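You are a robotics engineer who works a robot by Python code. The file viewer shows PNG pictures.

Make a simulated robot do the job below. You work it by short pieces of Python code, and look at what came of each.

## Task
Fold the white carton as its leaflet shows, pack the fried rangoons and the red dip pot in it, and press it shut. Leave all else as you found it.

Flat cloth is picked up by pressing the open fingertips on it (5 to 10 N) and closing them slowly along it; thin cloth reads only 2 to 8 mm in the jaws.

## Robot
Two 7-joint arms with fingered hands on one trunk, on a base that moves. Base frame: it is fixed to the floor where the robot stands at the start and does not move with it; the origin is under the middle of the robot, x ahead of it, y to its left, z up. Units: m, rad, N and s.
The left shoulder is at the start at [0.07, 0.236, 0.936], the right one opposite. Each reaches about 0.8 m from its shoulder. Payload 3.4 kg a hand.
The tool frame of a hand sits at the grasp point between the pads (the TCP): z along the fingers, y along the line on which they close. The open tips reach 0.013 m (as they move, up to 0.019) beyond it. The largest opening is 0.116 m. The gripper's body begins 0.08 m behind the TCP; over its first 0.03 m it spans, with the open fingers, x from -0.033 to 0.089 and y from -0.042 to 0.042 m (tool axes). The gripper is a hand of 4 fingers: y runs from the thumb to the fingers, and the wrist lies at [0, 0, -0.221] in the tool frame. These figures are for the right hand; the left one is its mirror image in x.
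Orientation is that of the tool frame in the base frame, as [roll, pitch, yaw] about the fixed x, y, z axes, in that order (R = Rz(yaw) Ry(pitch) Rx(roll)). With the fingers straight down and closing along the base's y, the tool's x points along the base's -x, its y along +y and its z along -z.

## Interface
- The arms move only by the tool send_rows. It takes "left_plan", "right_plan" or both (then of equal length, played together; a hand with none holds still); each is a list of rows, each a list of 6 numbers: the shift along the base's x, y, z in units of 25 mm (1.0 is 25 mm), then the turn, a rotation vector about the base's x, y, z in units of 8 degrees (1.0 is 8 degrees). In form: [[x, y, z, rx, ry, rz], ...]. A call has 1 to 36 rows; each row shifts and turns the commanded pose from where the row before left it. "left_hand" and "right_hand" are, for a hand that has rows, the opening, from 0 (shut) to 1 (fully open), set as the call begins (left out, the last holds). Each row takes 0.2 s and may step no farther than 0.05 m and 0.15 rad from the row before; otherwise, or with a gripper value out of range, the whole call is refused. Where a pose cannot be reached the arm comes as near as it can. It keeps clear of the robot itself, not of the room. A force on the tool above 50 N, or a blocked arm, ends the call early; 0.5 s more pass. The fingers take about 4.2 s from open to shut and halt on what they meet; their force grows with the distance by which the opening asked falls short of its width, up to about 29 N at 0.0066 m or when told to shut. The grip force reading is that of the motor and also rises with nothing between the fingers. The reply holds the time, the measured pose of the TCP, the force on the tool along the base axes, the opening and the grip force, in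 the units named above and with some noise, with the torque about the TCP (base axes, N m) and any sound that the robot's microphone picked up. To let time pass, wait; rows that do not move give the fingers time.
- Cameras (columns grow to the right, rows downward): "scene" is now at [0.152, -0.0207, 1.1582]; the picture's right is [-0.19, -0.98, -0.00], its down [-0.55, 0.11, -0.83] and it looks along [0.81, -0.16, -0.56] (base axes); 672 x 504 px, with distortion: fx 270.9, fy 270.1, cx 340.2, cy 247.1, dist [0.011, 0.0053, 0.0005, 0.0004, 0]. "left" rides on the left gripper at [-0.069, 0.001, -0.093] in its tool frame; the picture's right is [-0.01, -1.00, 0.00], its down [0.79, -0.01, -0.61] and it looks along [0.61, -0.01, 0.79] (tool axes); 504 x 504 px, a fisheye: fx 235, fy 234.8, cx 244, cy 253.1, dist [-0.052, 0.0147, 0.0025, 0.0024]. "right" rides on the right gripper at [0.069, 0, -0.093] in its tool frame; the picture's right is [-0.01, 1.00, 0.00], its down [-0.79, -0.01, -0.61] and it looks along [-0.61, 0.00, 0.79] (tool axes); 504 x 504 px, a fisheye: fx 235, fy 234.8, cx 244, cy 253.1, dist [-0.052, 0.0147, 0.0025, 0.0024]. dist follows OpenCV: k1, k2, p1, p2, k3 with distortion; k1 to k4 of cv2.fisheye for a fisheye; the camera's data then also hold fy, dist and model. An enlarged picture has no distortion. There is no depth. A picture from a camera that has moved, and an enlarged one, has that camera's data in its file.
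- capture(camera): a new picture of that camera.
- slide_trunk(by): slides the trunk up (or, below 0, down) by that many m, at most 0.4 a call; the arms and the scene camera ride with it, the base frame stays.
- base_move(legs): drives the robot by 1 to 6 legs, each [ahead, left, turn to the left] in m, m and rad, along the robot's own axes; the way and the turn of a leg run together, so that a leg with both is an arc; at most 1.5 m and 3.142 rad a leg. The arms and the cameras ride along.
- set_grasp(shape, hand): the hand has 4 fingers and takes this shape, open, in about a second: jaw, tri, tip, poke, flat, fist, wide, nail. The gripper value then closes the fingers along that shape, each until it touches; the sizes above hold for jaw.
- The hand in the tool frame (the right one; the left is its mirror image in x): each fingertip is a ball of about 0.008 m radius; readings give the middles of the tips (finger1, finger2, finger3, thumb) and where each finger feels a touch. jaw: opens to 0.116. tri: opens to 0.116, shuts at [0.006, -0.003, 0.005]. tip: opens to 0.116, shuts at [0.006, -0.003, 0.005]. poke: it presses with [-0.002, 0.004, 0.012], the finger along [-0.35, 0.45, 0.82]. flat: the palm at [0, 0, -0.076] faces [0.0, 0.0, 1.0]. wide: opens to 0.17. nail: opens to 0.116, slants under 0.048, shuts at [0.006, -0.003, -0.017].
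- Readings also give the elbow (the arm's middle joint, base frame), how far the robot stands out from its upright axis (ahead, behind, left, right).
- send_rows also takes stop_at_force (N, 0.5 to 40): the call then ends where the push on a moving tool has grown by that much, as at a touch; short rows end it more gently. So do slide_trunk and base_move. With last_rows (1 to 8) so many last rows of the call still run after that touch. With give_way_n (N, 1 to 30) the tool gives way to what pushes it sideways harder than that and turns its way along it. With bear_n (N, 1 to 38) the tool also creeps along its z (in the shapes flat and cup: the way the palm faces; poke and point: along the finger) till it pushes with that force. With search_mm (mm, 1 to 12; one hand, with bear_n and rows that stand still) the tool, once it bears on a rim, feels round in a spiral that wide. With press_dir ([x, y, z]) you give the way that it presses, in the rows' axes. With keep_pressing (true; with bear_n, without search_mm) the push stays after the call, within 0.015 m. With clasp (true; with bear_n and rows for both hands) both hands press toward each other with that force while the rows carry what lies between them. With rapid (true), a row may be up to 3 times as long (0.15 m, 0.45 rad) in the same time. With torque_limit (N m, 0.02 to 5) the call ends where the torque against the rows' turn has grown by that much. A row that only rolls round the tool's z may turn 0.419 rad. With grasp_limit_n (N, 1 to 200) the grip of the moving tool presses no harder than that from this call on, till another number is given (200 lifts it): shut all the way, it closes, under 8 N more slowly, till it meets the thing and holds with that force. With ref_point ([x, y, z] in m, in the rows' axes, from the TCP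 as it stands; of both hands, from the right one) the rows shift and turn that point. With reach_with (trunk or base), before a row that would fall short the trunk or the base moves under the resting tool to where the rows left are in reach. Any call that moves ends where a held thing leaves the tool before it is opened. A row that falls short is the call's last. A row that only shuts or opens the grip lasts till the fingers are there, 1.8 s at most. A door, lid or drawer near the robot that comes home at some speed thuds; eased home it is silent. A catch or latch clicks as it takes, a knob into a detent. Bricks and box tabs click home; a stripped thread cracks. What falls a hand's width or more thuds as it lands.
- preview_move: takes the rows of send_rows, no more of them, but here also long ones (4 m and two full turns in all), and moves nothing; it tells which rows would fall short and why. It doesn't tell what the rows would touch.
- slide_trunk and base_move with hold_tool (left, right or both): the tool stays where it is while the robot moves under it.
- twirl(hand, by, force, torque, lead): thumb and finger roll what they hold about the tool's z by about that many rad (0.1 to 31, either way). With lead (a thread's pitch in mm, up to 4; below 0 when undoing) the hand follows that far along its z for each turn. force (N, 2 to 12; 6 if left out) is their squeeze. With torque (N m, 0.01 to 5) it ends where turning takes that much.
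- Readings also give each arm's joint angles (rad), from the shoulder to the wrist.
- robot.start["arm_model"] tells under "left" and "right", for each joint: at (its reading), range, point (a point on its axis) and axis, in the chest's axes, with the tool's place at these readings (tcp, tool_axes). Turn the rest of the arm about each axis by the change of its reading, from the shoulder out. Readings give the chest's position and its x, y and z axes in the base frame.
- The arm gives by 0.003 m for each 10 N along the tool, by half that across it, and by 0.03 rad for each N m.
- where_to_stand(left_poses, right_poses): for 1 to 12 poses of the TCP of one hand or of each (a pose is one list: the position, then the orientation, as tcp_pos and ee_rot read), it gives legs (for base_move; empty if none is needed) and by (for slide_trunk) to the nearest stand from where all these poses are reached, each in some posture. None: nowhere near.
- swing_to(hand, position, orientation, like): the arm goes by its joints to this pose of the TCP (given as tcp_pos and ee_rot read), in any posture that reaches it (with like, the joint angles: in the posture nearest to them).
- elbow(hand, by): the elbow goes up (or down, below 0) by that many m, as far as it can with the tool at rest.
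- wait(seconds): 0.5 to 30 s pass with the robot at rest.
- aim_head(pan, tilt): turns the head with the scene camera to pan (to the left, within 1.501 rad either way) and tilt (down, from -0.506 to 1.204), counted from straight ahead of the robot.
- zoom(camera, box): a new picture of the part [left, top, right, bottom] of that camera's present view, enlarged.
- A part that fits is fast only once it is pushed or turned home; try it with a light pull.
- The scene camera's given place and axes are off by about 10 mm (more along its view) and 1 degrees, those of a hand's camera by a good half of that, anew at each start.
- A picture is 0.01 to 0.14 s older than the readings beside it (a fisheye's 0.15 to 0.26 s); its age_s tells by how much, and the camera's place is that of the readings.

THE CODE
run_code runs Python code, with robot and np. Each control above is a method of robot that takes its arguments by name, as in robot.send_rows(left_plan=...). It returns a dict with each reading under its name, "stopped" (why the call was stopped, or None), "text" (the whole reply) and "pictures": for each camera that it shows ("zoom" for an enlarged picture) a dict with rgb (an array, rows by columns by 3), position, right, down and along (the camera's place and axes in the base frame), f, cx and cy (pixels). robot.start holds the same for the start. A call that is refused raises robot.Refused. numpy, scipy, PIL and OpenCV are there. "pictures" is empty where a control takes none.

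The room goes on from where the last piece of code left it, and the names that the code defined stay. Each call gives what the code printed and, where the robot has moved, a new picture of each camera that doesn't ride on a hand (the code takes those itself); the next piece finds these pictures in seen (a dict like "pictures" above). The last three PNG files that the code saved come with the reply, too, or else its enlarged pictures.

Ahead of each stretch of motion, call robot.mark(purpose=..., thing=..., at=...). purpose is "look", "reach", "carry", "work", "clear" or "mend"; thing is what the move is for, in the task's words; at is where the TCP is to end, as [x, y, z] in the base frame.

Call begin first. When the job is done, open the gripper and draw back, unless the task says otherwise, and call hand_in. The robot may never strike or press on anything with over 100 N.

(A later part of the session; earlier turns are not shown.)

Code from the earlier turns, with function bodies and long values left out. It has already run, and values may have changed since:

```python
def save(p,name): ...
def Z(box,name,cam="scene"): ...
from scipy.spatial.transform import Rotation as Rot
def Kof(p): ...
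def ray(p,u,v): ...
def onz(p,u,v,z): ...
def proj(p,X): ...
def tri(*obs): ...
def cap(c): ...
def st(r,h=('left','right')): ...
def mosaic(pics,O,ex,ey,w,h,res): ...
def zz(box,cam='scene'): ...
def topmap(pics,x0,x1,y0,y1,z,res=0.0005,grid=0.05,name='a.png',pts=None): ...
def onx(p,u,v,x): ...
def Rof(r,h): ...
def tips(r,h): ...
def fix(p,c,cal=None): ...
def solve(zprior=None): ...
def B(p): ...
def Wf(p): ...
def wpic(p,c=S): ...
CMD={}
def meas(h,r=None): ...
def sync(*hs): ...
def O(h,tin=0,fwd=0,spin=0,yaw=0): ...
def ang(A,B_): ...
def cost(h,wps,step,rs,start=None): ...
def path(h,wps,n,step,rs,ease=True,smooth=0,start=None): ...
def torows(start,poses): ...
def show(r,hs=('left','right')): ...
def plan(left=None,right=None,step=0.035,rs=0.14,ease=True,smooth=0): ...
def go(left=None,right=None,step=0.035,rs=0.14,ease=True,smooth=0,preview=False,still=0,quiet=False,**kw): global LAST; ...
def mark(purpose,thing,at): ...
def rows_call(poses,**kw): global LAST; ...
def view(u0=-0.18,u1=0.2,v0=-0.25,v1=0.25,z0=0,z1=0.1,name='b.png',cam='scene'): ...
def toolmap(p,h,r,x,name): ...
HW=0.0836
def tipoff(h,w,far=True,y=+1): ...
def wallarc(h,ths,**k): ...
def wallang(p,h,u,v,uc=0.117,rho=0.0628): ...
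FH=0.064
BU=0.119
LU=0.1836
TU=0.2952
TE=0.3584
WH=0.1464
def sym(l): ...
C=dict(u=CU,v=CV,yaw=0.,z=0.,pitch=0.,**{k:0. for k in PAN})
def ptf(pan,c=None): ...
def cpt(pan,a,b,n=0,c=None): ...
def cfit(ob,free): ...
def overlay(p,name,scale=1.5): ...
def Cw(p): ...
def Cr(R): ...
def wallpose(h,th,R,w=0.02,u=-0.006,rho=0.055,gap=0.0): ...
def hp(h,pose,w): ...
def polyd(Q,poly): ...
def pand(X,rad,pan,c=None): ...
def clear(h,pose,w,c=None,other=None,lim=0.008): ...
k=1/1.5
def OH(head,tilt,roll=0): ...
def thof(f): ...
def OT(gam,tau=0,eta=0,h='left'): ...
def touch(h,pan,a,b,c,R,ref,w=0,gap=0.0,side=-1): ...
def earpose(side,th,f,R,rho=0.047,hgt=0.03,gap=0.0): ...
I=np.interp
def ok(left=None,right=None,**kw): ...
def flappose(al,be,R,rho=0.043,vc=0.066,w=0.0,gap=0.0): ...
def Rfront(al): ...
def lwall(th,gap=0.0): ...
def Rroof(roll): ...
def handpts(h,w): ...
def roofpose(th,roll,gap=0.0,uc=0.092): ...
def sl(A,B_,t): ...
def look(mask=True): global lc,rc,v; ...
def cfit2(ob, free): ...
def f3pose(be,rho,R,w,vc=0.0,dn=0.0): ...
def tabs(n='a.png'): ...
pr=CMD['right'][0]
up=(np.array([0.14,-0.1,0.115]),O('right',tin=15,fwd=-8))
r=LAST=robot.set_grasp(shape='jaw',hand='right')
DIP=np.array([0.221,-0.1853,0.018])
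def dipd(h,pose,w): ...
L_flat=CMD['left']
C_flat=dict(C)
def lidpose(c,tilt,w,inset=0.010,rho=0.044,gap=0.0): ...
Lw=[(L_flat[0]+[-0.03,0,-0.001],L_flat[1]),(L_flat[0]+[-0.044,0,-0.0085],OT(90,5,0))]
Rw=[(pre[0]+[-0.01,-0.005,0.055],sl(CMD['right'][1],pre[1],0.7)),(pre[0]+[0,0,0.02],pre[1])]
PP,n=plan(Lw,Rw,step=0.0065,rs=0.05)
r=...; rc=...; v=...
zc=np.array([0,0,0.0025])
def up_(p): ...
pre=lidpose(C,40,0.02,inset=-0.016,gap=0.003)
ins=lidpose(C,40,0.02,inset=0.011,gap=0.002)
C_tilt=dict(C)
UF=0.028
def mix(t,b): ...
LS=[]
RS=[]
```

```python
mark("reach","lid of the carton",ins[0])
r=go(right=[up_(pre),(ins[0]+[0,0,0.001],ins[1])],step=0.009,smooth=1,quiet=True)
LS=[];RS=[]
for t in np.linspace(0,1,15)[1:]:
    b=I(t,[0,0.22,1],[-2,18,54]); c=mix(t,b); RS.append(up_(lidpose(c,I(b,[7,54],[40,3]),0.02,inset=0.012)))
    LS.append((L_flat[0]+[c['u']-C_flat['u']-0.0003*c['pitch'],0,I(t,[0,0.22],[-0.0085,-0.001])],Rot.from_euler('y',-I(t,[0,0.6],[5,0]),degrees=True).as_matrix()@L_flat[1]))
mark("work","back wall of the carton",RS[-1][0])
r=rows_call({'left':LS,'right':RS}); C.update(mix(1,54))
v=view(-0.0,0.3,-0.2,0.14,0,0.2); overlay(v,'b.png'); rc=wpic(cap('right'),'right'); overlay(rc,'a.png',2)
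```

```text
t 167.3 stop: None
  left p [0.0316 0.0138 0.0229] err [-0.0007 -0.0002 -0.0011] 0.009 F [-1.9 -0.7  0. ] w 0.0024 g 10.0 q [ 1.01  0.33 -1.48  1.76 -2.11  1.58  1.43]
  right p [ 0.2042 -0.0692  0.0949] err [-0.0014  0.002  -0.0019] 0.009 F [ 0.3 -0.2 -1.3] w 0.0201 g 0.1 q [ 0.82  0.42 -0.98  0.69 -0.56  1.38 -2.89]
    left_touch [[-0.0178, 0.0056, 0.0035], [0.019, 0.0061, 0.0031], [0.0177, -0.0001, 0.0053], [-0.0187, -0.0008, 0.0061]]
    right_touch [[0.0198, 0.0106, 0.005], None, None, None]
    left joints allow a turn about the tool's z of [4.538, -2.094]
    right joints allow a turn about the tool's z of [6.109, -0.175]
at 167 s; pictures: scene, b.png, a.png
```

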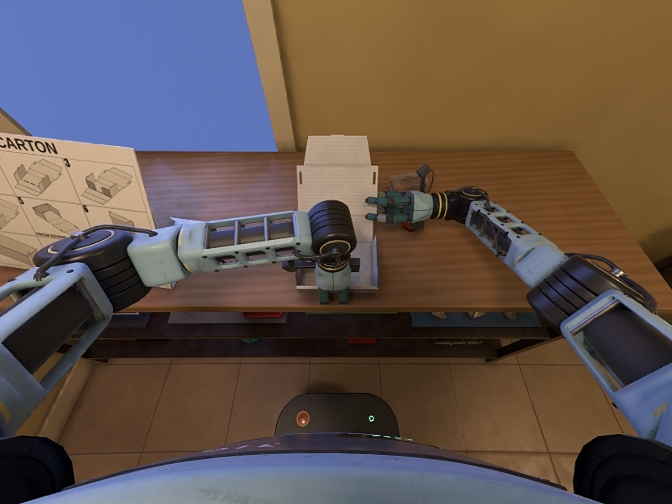

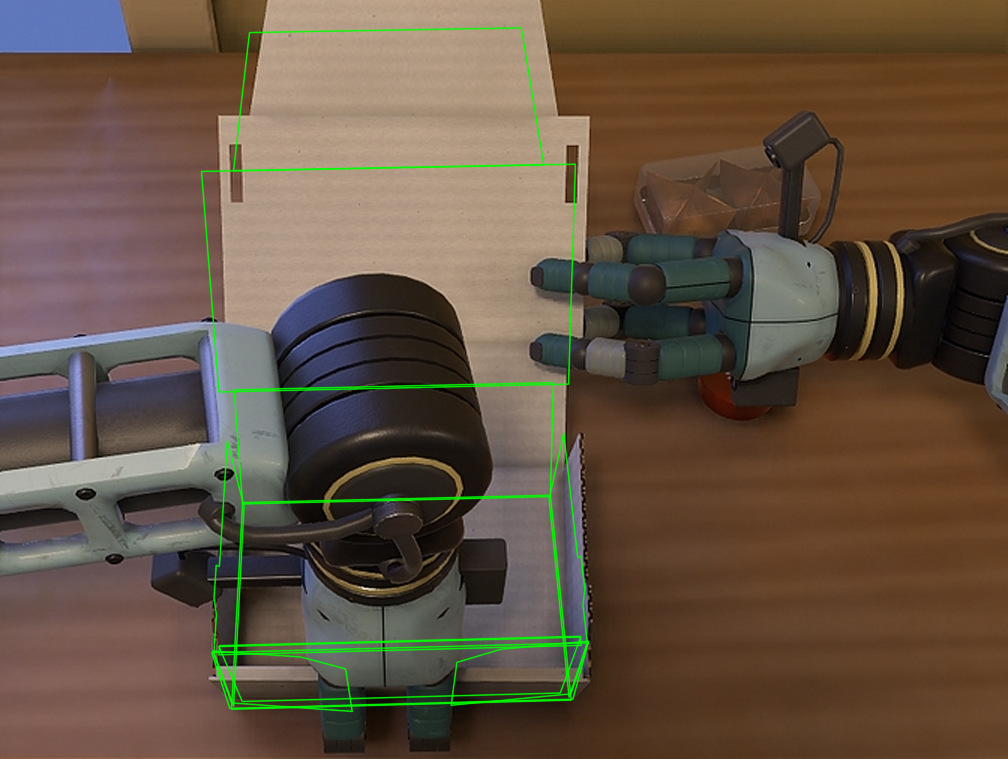

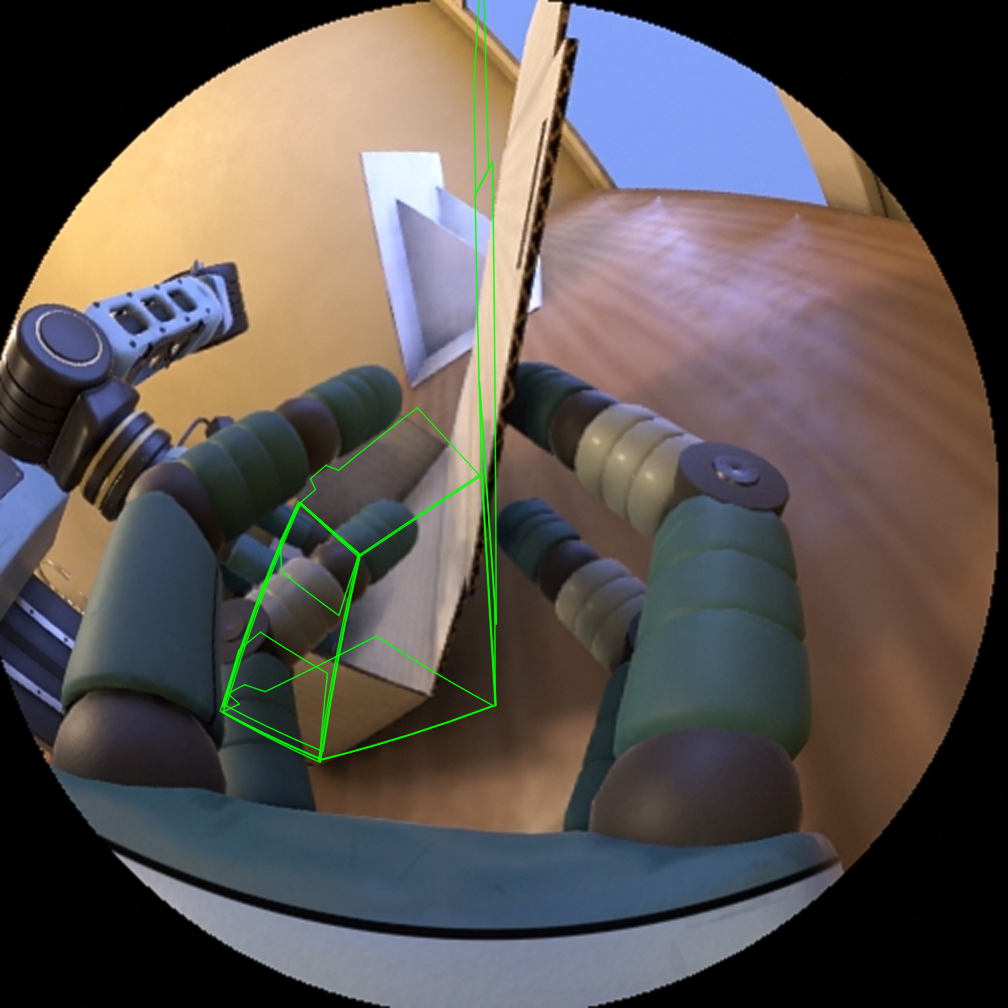

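```python
C.update(pitch=14,back=25,lid=4)
cfit2([(v,'lid',TU,.0916,219*k,116*k),(v,'lid',TU,-.0916,590*k,116*k),(v,'wR',0.117,-WH,582*k,433*k),(rc,'lid',TU,-.0916,573/2,38/2),(rc,'floor',BU,-HW,432/2,694/2),(rc,'wL',0.117,WH,405/2,392/2),(v,'front',-FH,-.0846,590*k,679*k),(v,'front',-FH,.0846,209*k,680*k)],['u','v','yaw','pitch','back','lid'])
Rl_,tl=ptf('lid'); print((Wf(tips(LAST,'right'))-tl)@Rl_-[LU,-0.0916,0]); Rf,tf=ptf('floor'); print((Wf(tips(LAST,'left'))-tf)@Rf)
overlay(rc,'a.png',2); print(Wf(LAST['right_elbow']))
```

```text
{'u': 0.0329, 'v': 0.0076, 'yaw': -0.7363, 'pitch': 14.7326, 'back': 29.2028, 'lid': 0.0} res [  1.9  -0.6   1.7   1.6   0.5  -1.2  -1.    3.8   4.4  -3.  -17.   -1.9  -0.4  -2.    0.4  -5.4]
[[ 0.0426  0.0218 -0.0084]
 [ 0.0049  0.0213 -0.0148]
 [-0.001   0.0207  0.02  ]
 [ 0.0368  0.0232  0.0266]]
[[-0.0079  0.0253  0.0206]
 [-0.008  -0.0131  0.0201]
 [ 0.0099 -0.0125  0.0158]
 [ 0.0101  0.0254  0.0153]]
[-0.0731 -0.3173  0.2278]
at 167 s; pictures: a.png
```

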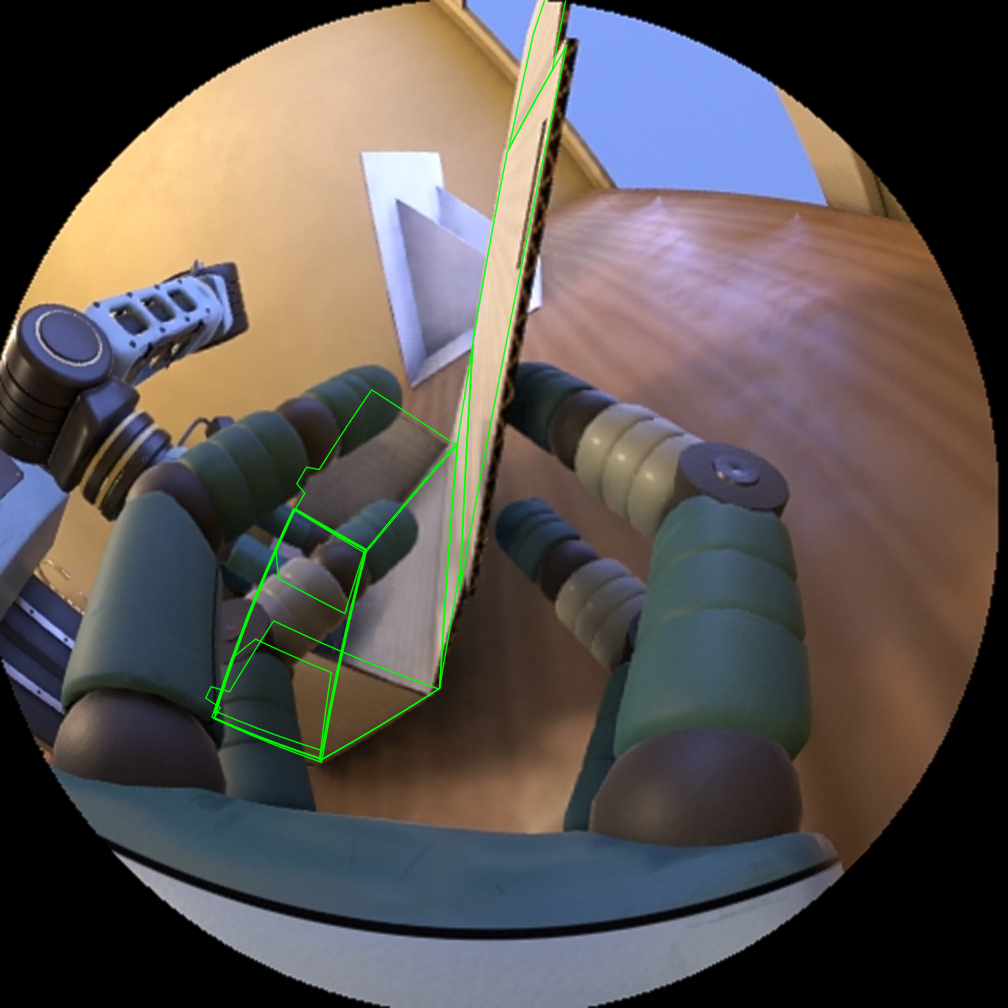

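```python
C['pitch']=15.5; C['back']=28.5
def lidgrip(c,rho=0.043,inset=0.02):
    Rl_,_=ptf('lid',c); R=Rl_@O('right',tin=90)
    return cpt('lid',LU+rho,-0.0916+inset,0,c)-R@[0,0,0.004]+[0.0012,-0.0015,0.002],R
g0=lidgrip(C); g_open=(g0[0]-g0[1]@[0,0.009,0],g0[1])
mark("reach","lid of the carton",g0[0])
r=go(right=[g_open],step=0.006,quiet=True)
r=go(right=[g0],step=0.0025,ease=False,still=3,right_hand=0.0,grasp_limit_n=12)
print(r['right_fingertips'])
v=view(-0.0,0.33,-0.2,0.14,0,0.2); overlay(v,'b.png'); rc=wpic(cap('right'),'right'); overlay(rc,'a.png',2)
```

```text
t 171.8 stop: None
  left p [0.0316 0.0142 0.0249] err [-0.0008  0.0002  0.0009] 0.008 F [-0.8 -0.2  0.6] w 0.0027 g 10.5 q [ 1.01  0.33 -1.48  1.77 -2.11  1.58  1.43]
  right p [ 0.2234 -0.0701  0.1067] err [-0.0017  0.0019 -0.0028] 0.006 F [ 0.1 -0.5 -0.1] w 0.0024 g 12.2 q [ 0.93  0.29 -0.99  0.39 -0.55  1.52 -2.77]
    left_mean force [-0.23, -0.18, 0.38]
    left_touch [[-0.0183, 0.0061, 0.0031], [0.0188, 0.0056, 0.0025], [0.0182, -0.0014, 0.0047], [-0.0186, -0.0022, 0.0058]]
    right_mean force [0.29, 0.29, -0.4]
    right_touch [[0.0187, 0.0065, 0.0032], [-0.019, 0.0074, 0.0027], [-0.0188, 0.0046, 0.0024], [0.0188, 0.0049, 0.0014]]
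    right joints allow a turn about the tool's z of [5.76, -0.175]
[[0.0191, 0.0131, 0.003], [-0.0191, 0.0116, 0.0025], [-0.0197, -0.0003, 0.0028], [0.019, -0.0012, 0.0028]]
at 172 s; pictures: scene, b.png, a.png
```

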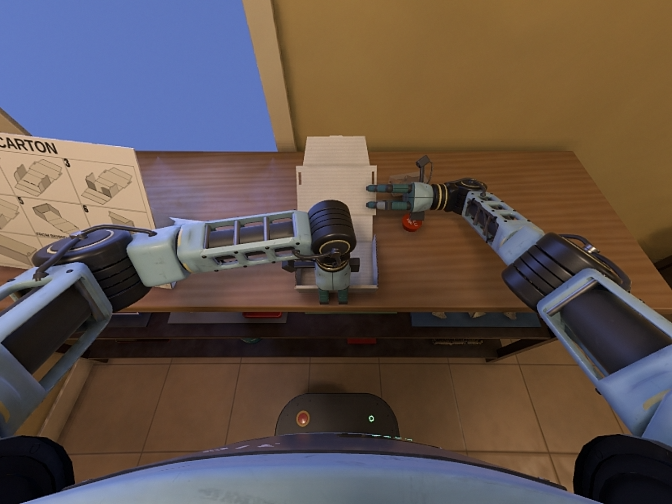

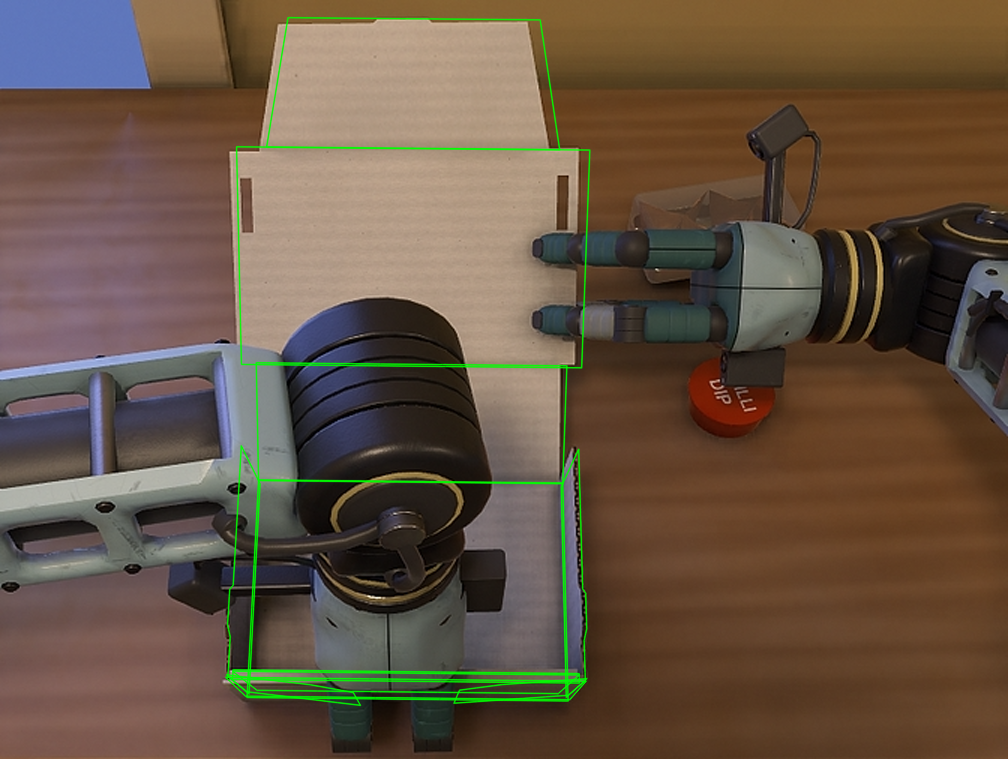

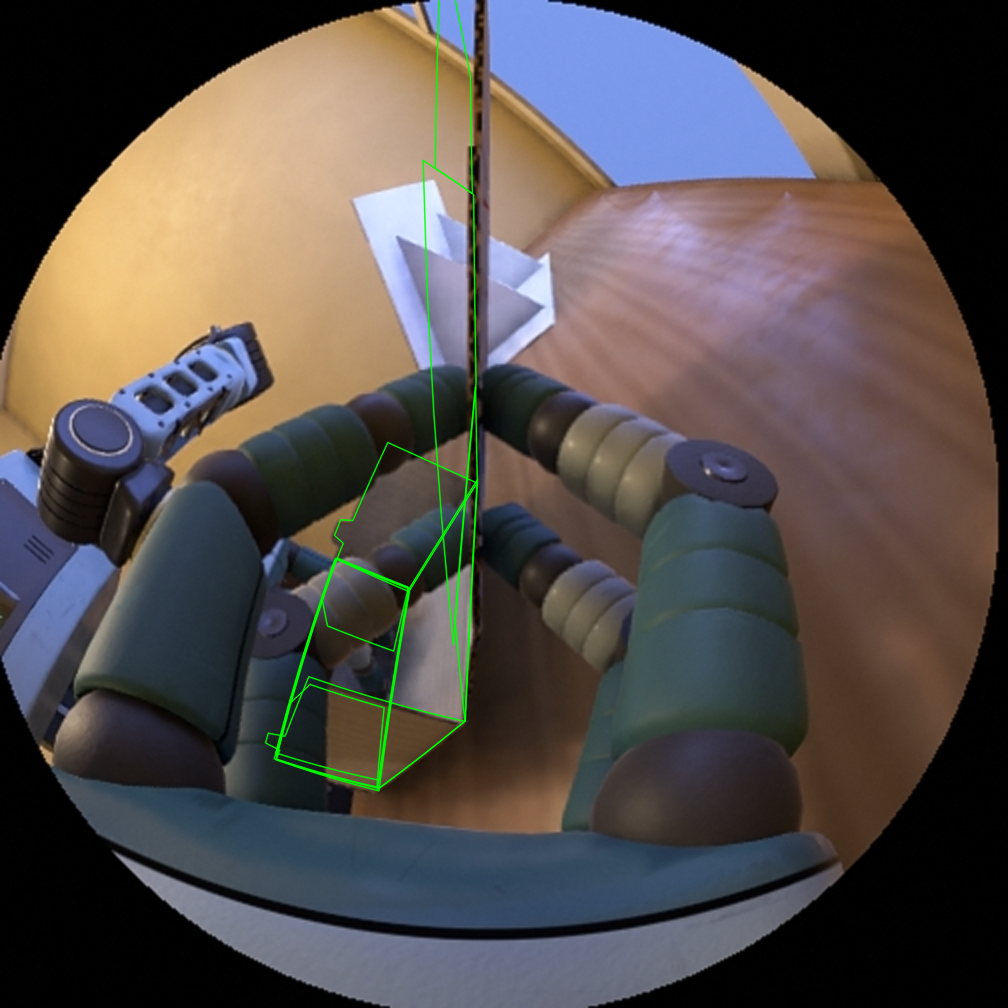

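```python
cfit2([(v,'lid',TU,.0916,230*k,152*k),(v,'lid',TU,-.0916,579*k,149*k),(v,'wR',0.117,-WH,574*k,448*k),(rc,'floor',BU,-HW,466/2,721/2),(v,'front',-FH,-.0846,584*k,680*k),(v,'front',-FH,.0846,223*k,682*k)],['u','v','yaw','pitch','back'])
def rel(h,pan):
    R,t=ptf(pan); return R.T@(CMD[h][0]-t),R.T@CMD[h][1]
def att(rl,pan,c):
    R,t=ptf(pan,c); return t+R@rl[0],R@rl[1]
relR=rel('right','lid'); Rf,tf=ptf('floor'); pinT=np.array([0,0.002,0.004]); pin=Rf.T@(CMD['left'][0]+CMD['left'][1]@pinT-tf); RL0=CMD['left'][1]
def vcfg(uB,zB,psi,babs,lam):
    c=dict(C); c.update(pitch=psi,back=babs-psi,lid=lam-babs,u=uB-BU*np.cos(np.radians(psi)),z=zB-0.001-BU*np.sin(np.radians(psi))); return c
def both(c):
    R,t=ptf('floor',c); RL=Rot.from_euler('y',-0.5*min(c['pitch'],0),degrees=True).as_matrix()@RL0
    return (t+R@pin-RL@pinT,RL),att(relR,'lid',c)
b0=cpt('floor',BU,0); K0=np.array([b0[0],b0[2],C['pitch'],C['pitch']+C['back'],C['pitch']+C['back']]); print(K0)
K1=np.array([0.142,0.008,0,51,53]); K2=np.array([0.138,0.008,-38,51,53]); K3=np.array([0.142,0.001,0,50,53])
seq=[vcfg(*x) for x in list(np.linspace(K0,K1,5)[1:])+list(np.linspace(K1,K2,9)[1:])]
seq2=[vcfg(*x) for x in np.linspace(K2,K3,8)[1:]]
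for c in seq[3::2]+seq2[-1:]:
    l,rr=both(c); print(l[0],rr[0],clear('left',l,0.005,c,(rr,0.002)),clear('right',rr,0.002,c),dipd('right',rr,0.002))
def okp(poses):
    t=robot.preview_move(**{h+'_plan':torows(CMD[h],poses[h]) for h in poses})['text'].split('\n')[0]; print(t); return t.startswith('every row')
def pp(seq): return {'left':[both(c)[0] for c in seq],'right':[both(c)[1] for c in seq]}
if okp(pp(seq+seq2)):
    mark("work","back wall of the carton",both(seq[-1])[0][0])
    r=rows_call(pp(seq)); C.update(seq[-1])
    v=view(-0.0,0.33,-0.2,0.14,0,0.2); overlay(v,'b.png'); rc=wpic(cap('right'),'right'); overlay(rc,'a.png',2); overlay(wpic(cap('left'),'left'),'c.png',2)
```

```text
{'u': 0.0318, 'v': 0.0082, 'yaw': 0.0587, 'pitch': 15.1641, 'back': 27.1419} res [-0.1 -0.6  0.4  1.3  0.9  0.1  1.  -2.5  0.4  0.8  0.4 -0.1]
[ 0.1466  0.0321 15.1641 42.3061 42.3061]
[0.0286 0.014  0.0307] [ 0.2066 -0.072   0.0972] {'eL': (-8.6, 0), 'eR': (2.3, 44), 'front': (-4.9, 44), 'flap': (-0.4, 44)} {'lid': (-5.5, 0)} 29.4
[0.0326 0.014  0.0493] [ 0.2056 -0.072   0.0972] {'eL': (-8.7, 0), 'eR': (2.2, 44), 'front': (-5.0, 44), 'flap': (-0.5, 44)} {'lid': (-5.5, 0)} 29.4
[0.0396 0.014  0.0669] [ 0.2046 -0.072   0.0972] {'floor': (7.9, 44), 'eL': (-8.9, 0), 'eR': (2.2, 44), 'front': (-5.2, 44), 'flap': (-0.7, 44)} {'lid': (-5.5, 0)} 29.4
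[0.0494 0.014  0.0829] [ 0.2036 -0.072   0.0972] {'floor': (7.3, 44), 'eL': (-8.9, 0), 'eR': (2.2, 44), 'front': (-5.4, 44), 'flap': (-0.9, 44)} {'lid': (-5.5, 0)} 29.4
[0.0618 0.0141 0.0969] [ 0.2026 -0.072   0.0972] {'floor': (6.6, 0), 'eL': (-8.6, 0), 'eR': (2.2, 44), 'front': (-5.6, 44), 'spine': (7.5, 38), 'flap': (-1.1, 44)} {'lid': (-5.5, 0)} 29.4
[0.0286 0.014  0.0237] [ 0.2074 -0.072   0.0895] {'eL': (-8.6, 0), 'eR': (2.3, 44), 'front': (-4.9, 44), 'flap': (-0.4, 44)} {'lid': (-5.5, 0)} 21.7
every row is in reach
t 174.7 stop: None
  left p [0.0608 0.0135 0.0949] err [-0.001  -0.0005 -0.002 ] 0.007 F [-1.2  1.2 -0.1] w 0.003 g 9.9 q [ 1.16  0.21 -1.32  1.41 -1.69  1.79  1.2 ]
  right p [ 0.2004 -0.0725  0.0944] err [-0.0021 -0.0005 -0.0028] 0.009 F [ 1.4 -0.1 -0.2] w 0.0024 g 12.3 q [ 0.8   0.42 -0.96  0.68 -0.55  1.41 -2.92]
    left_touch [[-0.0179, 0.0031, 0.0041], [0.0189, 0.0039, 0.0041], [0.0179, -0.0026, 0.0031], [-0.0194, -0.0022, 0.0029]]
    right_touch [[0.0187, 0.0067, 0.0038], [-0.0188, 0.0073, 0.0031], [-0.0189, 0.0046, 0.0007], [0.0192, 0.0051, 0.0026]]
    left joints allow a turn about the tool's z of [4.189, -1.745]
    right joints allow a turn about the tool's z of [6.109, 0.0]
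at 175 s; pictures: scene, b.png, a.png, c.png
```

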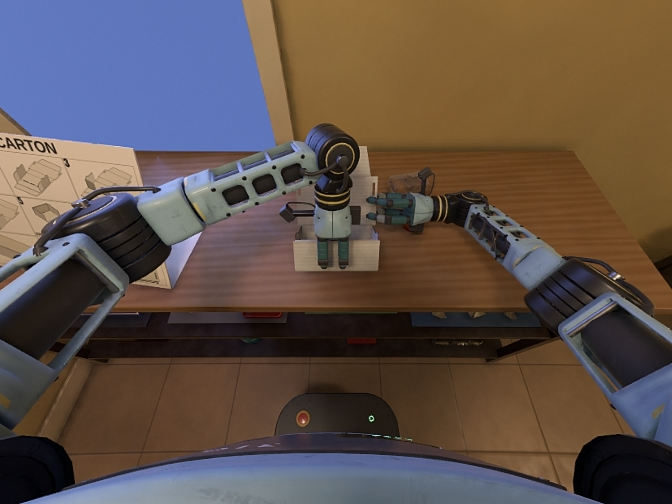

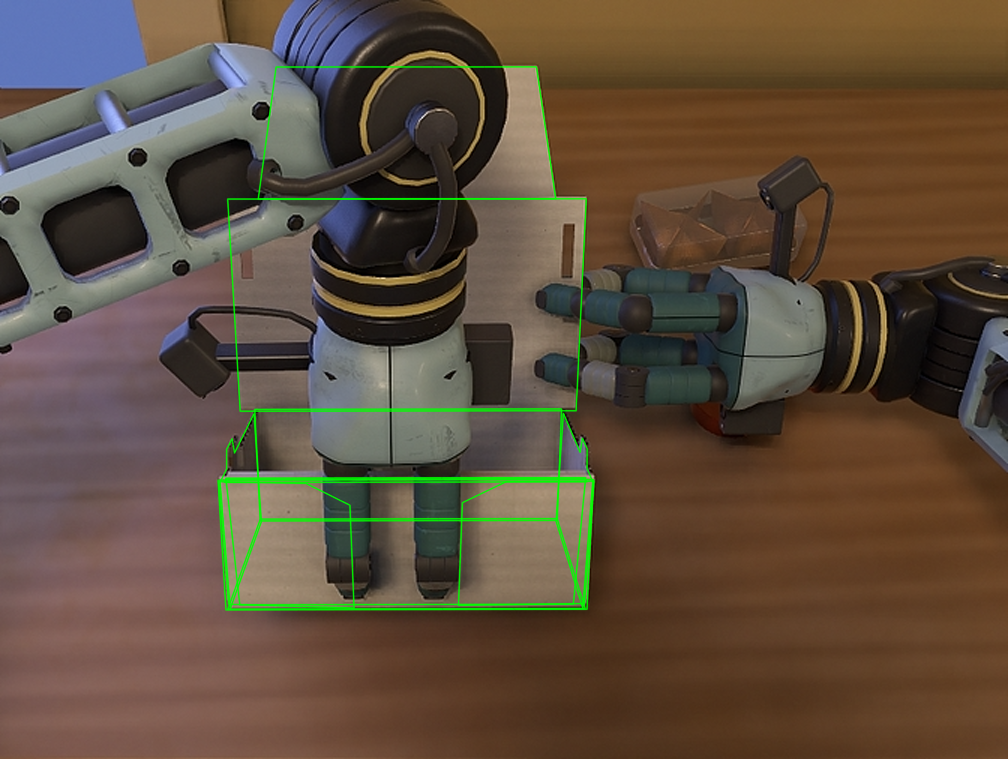

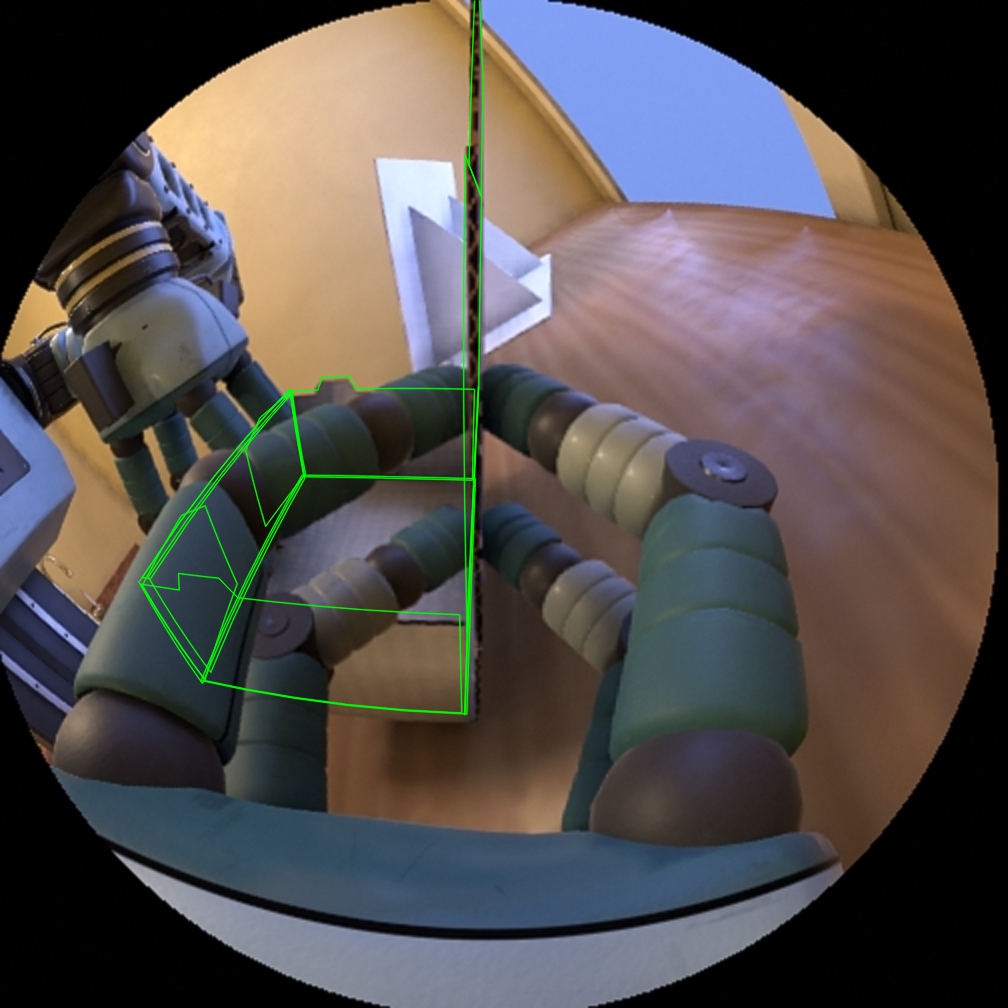

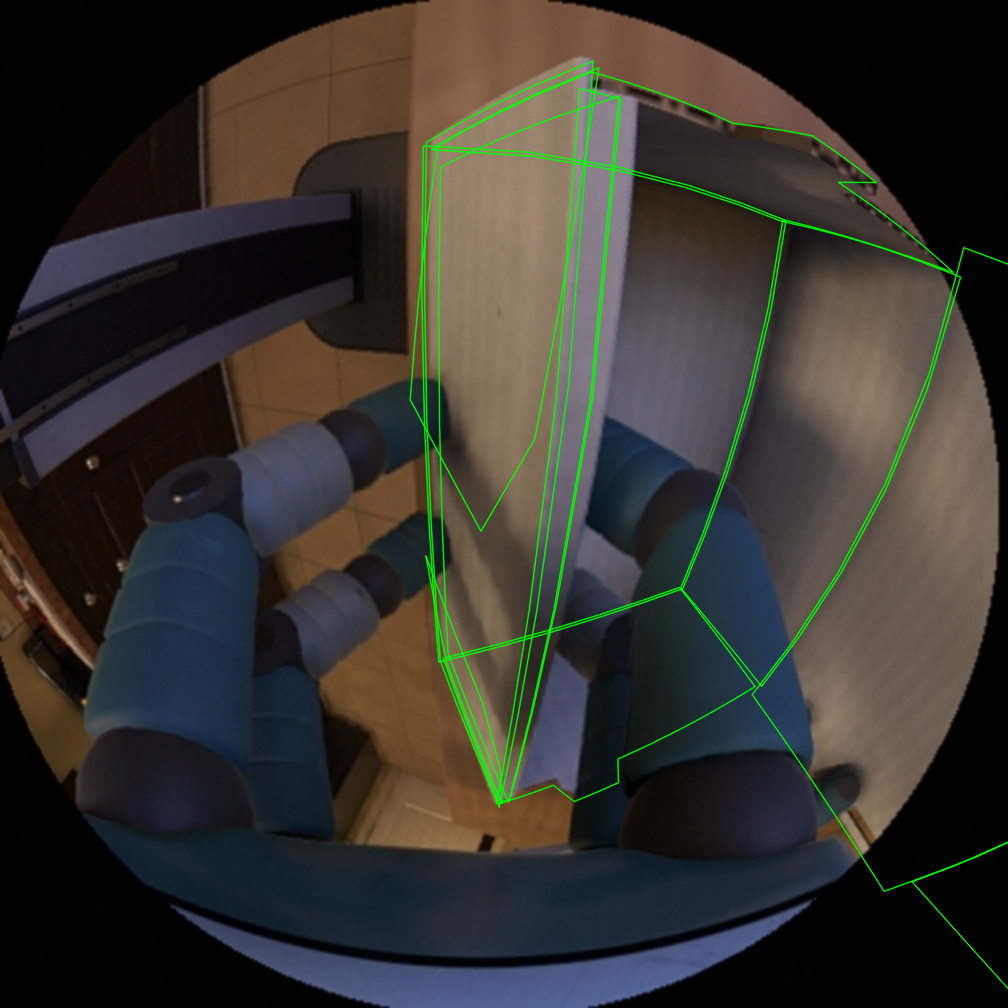

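```python
P=pp(seq2); P['left']=[(p+[0,0,0.002*(i+1)/len(seq2)],R) for i,(p,R) in enumerate(P['left'])]
mark("carry","white carton",P['left'][-1][0])
r=rows_call(P); C.update(seq2[-1])
v=view(-0.0,0.33,-0.2,0.14,0,0.2); overlay(v,'b.png')
hold=(meas('right'),0.002); w=0.026
def tuckpose(t,tau,rho=0.052,gap=0.0,vc=-0.005):
    c=dict(C); c['tuck']=t; R=OT(90,tau,0)
    return touch('left','tuck',TU+rho,vc,c,R,[0,-(w/2+0.0075),0.005],w=w,gap=gap) if False else (cpt('tuck',TU+rho,vc,-0.009-gap,c)-R@[0,-(w/2+0.0075),0.005],R),c
TK=[]
for t in range(0,141,10):
    pose,c=tuckpose(t,I(t,[0,60,140],[0,10,30]),rho=I(t,[0,40],[0.053,0.05])); TK.append(pose); X,rad=hp('left',pose,w)
    print(t,pose[0],clear('left',pose,w,c,hold),np.round(pand(X,rad,'tuck',c)[:88].reshape(4,22).min(1)*1000,1),clear('right',hold[0],0.002,c).get('tuck'))
preT,_=tuckpose(0,0,rho=0.078,gap=0.004); inT,_=tuckpose(0,0,rho=0.053,gap=0.004)
Lw=[(CMD['left'][0]+[0,0,0.075],CMD['left'][1]),([0.12,0.005,0.2],OT(90,3,0)),(preT[0]+[-0.025,0,0.022],preT[1]),preT,inT]
ok(Lw+TK,step=0.02)
```

```text
t 176.6 stop: None
  left p [0.0288 0.0137 0.0234] err [ 0.0002 -0.0004 -0.0023] 0.003 F [-0.9  0.6 -0.2] w 0.0045 g 10.1 q [ 1.05  0.34 -1.51  1.77 -2.08  1.56  1.45]
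  right p [ 0.2049 -0.0709  0.0861] err [-0.0025  0.0011 -0.0034] 0.009 F [1.3 0.2 1.9] w 0.0022 g 11.8 q [ 0.84  0.34 -0.96  0.52 -0.56  1.47 -2.96]
    left_touch [[-0.018, 0.0059, 0.0029], [0.0185, 0.0066, 0.0029], [0.0179, -0.0007, 0.0035], [-0.0193, -0.0027, 0.0041]]
    right_touch [[0.0193, 0.0072, 0.0033], [-0.0175, 0.0069, 0.0032], [-0.0193, 0.0048, 0.0019], [0.0191, 0.0048, 0.0015]]
    left joints allow a turn about the tool's z of [4.538, -2.094]
    right joints allow a turn about the tool's z of [6.109, 0.0]
0 [0.2693 0.0035 0.1815] {'tuck': (-2.8, 26)} [14.7 -2.8 14.7 -2.8] None
10 [0.2618 0.0034 0.1865] {'tuck': (-1.2, 26)} [18.  -1.2 18.  -1.2] None
20 [0.2536 0.0034 0.19  ] {'tuck': (-0.0, 66)} [20.4 -0.  20.4 -0. ] None
30 [0.245  0.0034 0.1921] {'tuck': (-0.0, 22)} [22.1 -0.  22.1  0. ] None
40 [0.2361 0.0034 0.1926] {'tuck': (0.0, 22)} [22.9  0.  22.9  0. ] None
50 [0.2272 0.0034 0.1923] {'tuck': (0.0, 22)} [22.9  0.  22.9  0. ] None
60 [0.2184 0.0034 0.1905] {'tuck': (0.0, 66)} [21.9  0.  21.9  0. ] None
70 [0.2099 0.0034 0.1869] {'tuck': (0.0, 66)} [20.4  0.  20.4  0. ] None
80 [0.2021 0.0034 0.1818] {'tuck': (0.0, 66)} [18.9  0.  18.9  0. ] None
90 [0.1951 0.0034 0.1755] {'tuck': (0.0, 66)} [17.6  0.  17.6  0. ] None
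100 [0.1893 0.0034 0.168 ] {'tuck': (-0.0, 22)} [16.7 -0.  16.7 -0. ] None
110 [0.1847 0.0034 0.1596] {'tuck': (-0.0, 22)} [16.1 -0.  16.1 -0. ] None
120 [0.1815 0.0034 0.1505] {'tuck': (-0.0, 22)} [16. -0. 16. -0.] None
130 [0.1798 0.0034 0.141 ] {'tuck': (-0.0, 22)} [16.4 -0.  16.4 -0. ] None
140 [0.1797 0.0034 0.1312] {'tuck': (-0.0, 22)} [17.2 -0.  17.2 -0. ] None
29 left hand would fall short: row 19, 20 (row 19: the arm is stretched; short by 0.017 m and 0.0 rad; another posture of the arm reaches the last pose; with reach_with the robot looks for a place from which the rows are in reach)
at 177 s; pictures: scene, b.png
```

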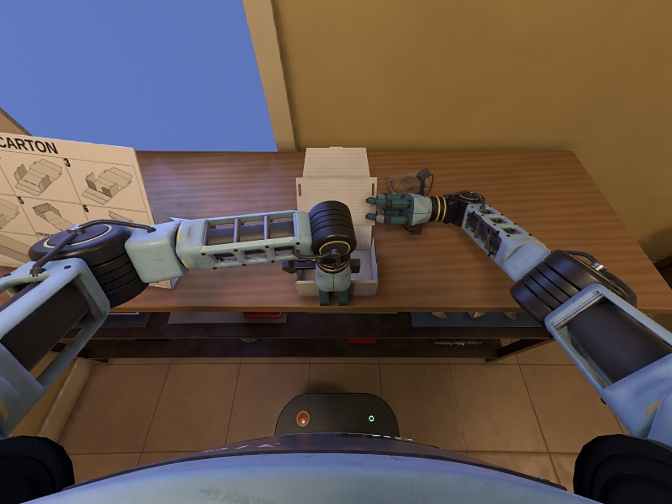

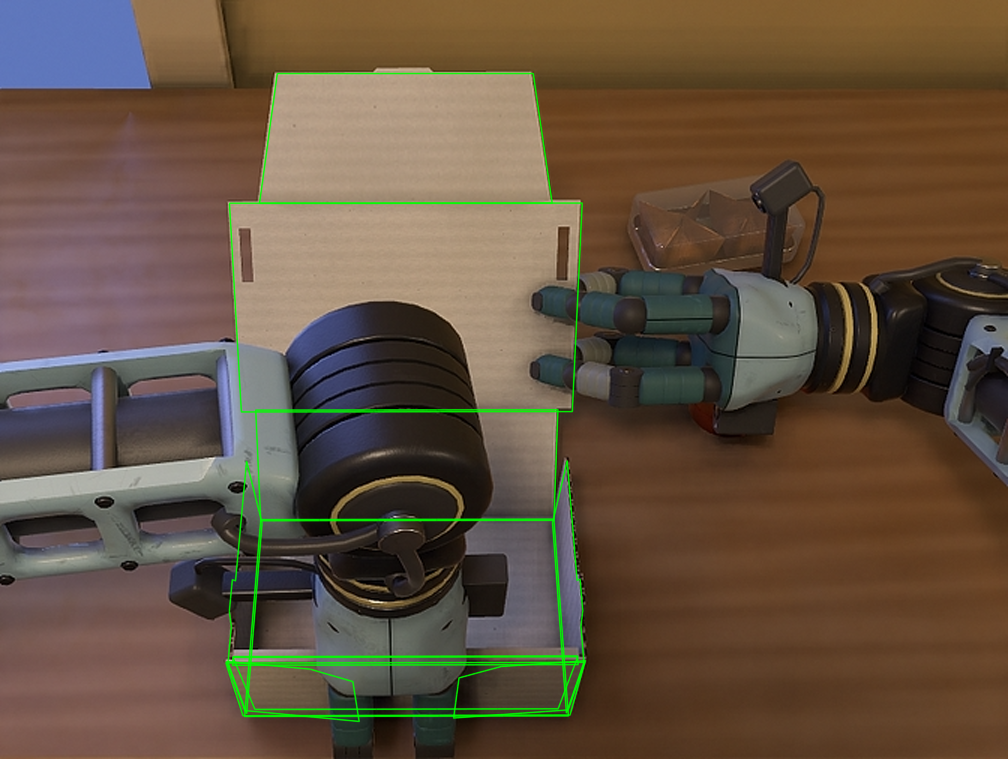

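```python
def tuckpose(t,tau,side,rho=0.052,gap=0.0,vc=-0.055):
    c=dict(C); c['tuck']=t; R=Rot.from_euler('x',-side,degrees=True).as_matrix()@OT(90,tau,0)
    return (cpt('tuck',TU+rho,vc,-0.009-gap,c)-R@[0.019,-(w/2+0.0075),0.005],R),c
TK=[]
for t in range(0,141,10):
    pose,c=tuckpose(t,I(t,[0,60,140],[6,12,30]),I(t,[0,70],[14,0]),rho=I(t,[0,40],[0.053,0.05])); TK.append(up_(pose)); X,rad=hp('left',pose,w)
    if t%20==0: print(t,pose[0],clear('left',pose,w,c,hold),np.round(pand(X,rad,'tuck',c)[:88].reshape(4,22).min(1)*1000,1))
preT,_=tuckpose(0,6,14,rho=0.088,gap=0.003); inT,_=tuckpose(0,6,14,rho=0.055,gap=0.005); preT=up_(preT); inT=up_(inT)
Lw=[(CMD['left'][0]+[0,0,0.075],CMD['left'][1]),([0.12,-0.005,0.2],OT(90,3,0)),(preT[0]+[-0.03,0,0.012],preT[1]),preT,inT]
PP,n=plan(Lw,step=0.025,smooth=1); print([clear('left',a,w,other=hold) for a in PP['left']])
ok(Lw+TK,step=0.02)
```

```text
0 [ 0.2689 -0.0274  0.1747] {'tuck': (-4.0, 70)} [ 6.5 -1.3 12.1 -4. ]
20 [ 0.2534 -0.0275  0.185 ] {'tuck': (-0.5, 70)} [17.3  1.2 19.2 -0.5]
40 [ 0.236  -0.0275  0.1894] {'tuck': (-0.2, 22)} [22.9 -0.2 22.7  0. ]
60 [ 0.2184 -0.0276  0.1891] {'tuck': (-0.5, 22)} [22.8 -0.5 22.2  0. ]
80 [ 0.2021 -0.0276  0.1813] {'tuck': (0.0, 66)} [19.2  0.  19.2  0. ]
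100 [ 0.1893 -0.0276  0.1677] {'tuck': (-0.0, 22)} [16.8 -0.  16.8 -0. ]
120 [ 0.1815 -0.0276  0.1503] {'tuck': (-0.0, 22)} [16. -0. 16. -0.]
140 [ 0.1797 -0.0276  0.1312] {'tuck': (-0.0, 22), 'hand': (21.4, 66)} [17.2 -0.  17.2 -0. ]
[{'eL': (1.9, 0), 'eR': (7.2, 44), 'front': (5.8, 44)}, {'eL': (2.4, 0), 'eR': (7.8, 44), 'front': (6.0, 44), 'spine': (7.7, 44)}, {}, {}, {}, {}, {}, {}, {}, {}, {}, {}, {}, {}, {'tuck': (5.3, 22)}, {'tuck': (5.0, 22)}, {'tuck': (4.3, 66)}, {'tuck': (0.7, 69)}]
29 left hand would fall short: row 20 (row 20: the arm is stretched; short by 0.007 m and 0.0 rad; another posture of the arm reaches the last pose; with reach_with the robot looks for a place from which the rows are in reach)
at 177 s; pictures: scene
```

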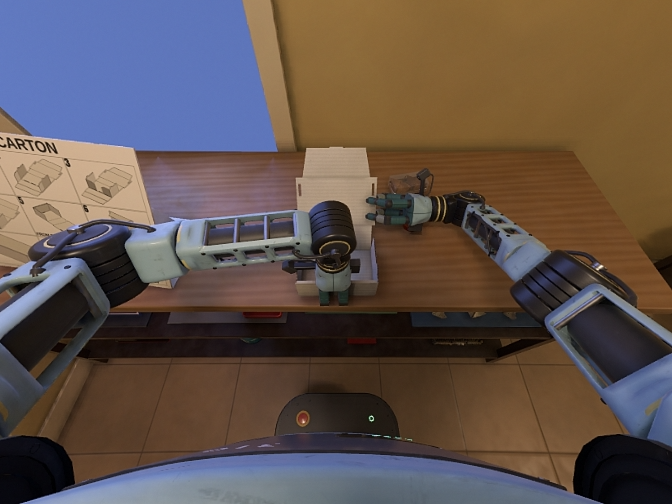

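```python
TK=[up_(tuckpose(t,I(t,[0,60,140],[10,13,30]),I(t,[0,70],[14,0]),rho=I(t,[0,40],[0.054,0.05]),gap=I(t,[0,25],[0.004,0]))[0]) for t in range(0,141,10)]
preT=up_(tuckpose(0,11,14,rho=0.086,gap=0.003)[0]); inT=up_(tuckpose(0,10,14,rho=0.056,gap=0.005)[0])
Lw=[(CMD['left'][0]+[0,0,0.075],CMD['left'][1]),([0.12,-0.005,0.2],OT(90,5,0)),(preT[0]+[-0.03,0,0.012],preT[1]),preT,inT]
PP,n=plan(Lw,step=0.025,smooth=1); P=[CMD['left']]*3+PP['left']
if okp({'left':P+TK[::2]}):
    mark("reach","tuck flap of the lid",inT[0])
    r=rows_call({'left':P},left_hand=w/0.116)
    v=view(-0.0,0.33,-0.2,0.14,0,0.2); overlay(v,'b.png'); rc=wpic(cap('right'),'right'); overlay(rc,'a.png',2); overlay(wpic(cap('left'),'left'),'c.png',2)
```

```text
every row is in reach
t 182.5 stop: None
  left p [ 0.275  -0.0263  0.1736] err [ 0.0005  0.0015 -0.0015] 0.007 F [ 0.1 -0.7 -0.4] w 0.0273 g 0.0 q [ 1.42 -0.02 -1.27  0.78 -1.84  1.38  0.78]
  right p [ 0.2053 -0.0713  0.0856] err [-0.0022  0.0007 -0.0039] 0.006 F [-0.2  0.8 -0.4] w 0.0022 g 11.9 q [ 0.83  0.35 -0.96  0.54 -0.56  1.47 -2.96]
    right_touch [[0.0189, 0.0071, 0.0028], [-0.018, 0.0058, 0.0027], [-0.0192, 0.0042, 0.002], [0.0186, 0.0057, 0.0018]]
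    left joints allow a turn about the tool's z of [3.665, -2.269]
at 183 s; pictures: scene, b.png, a.png, c.png
```

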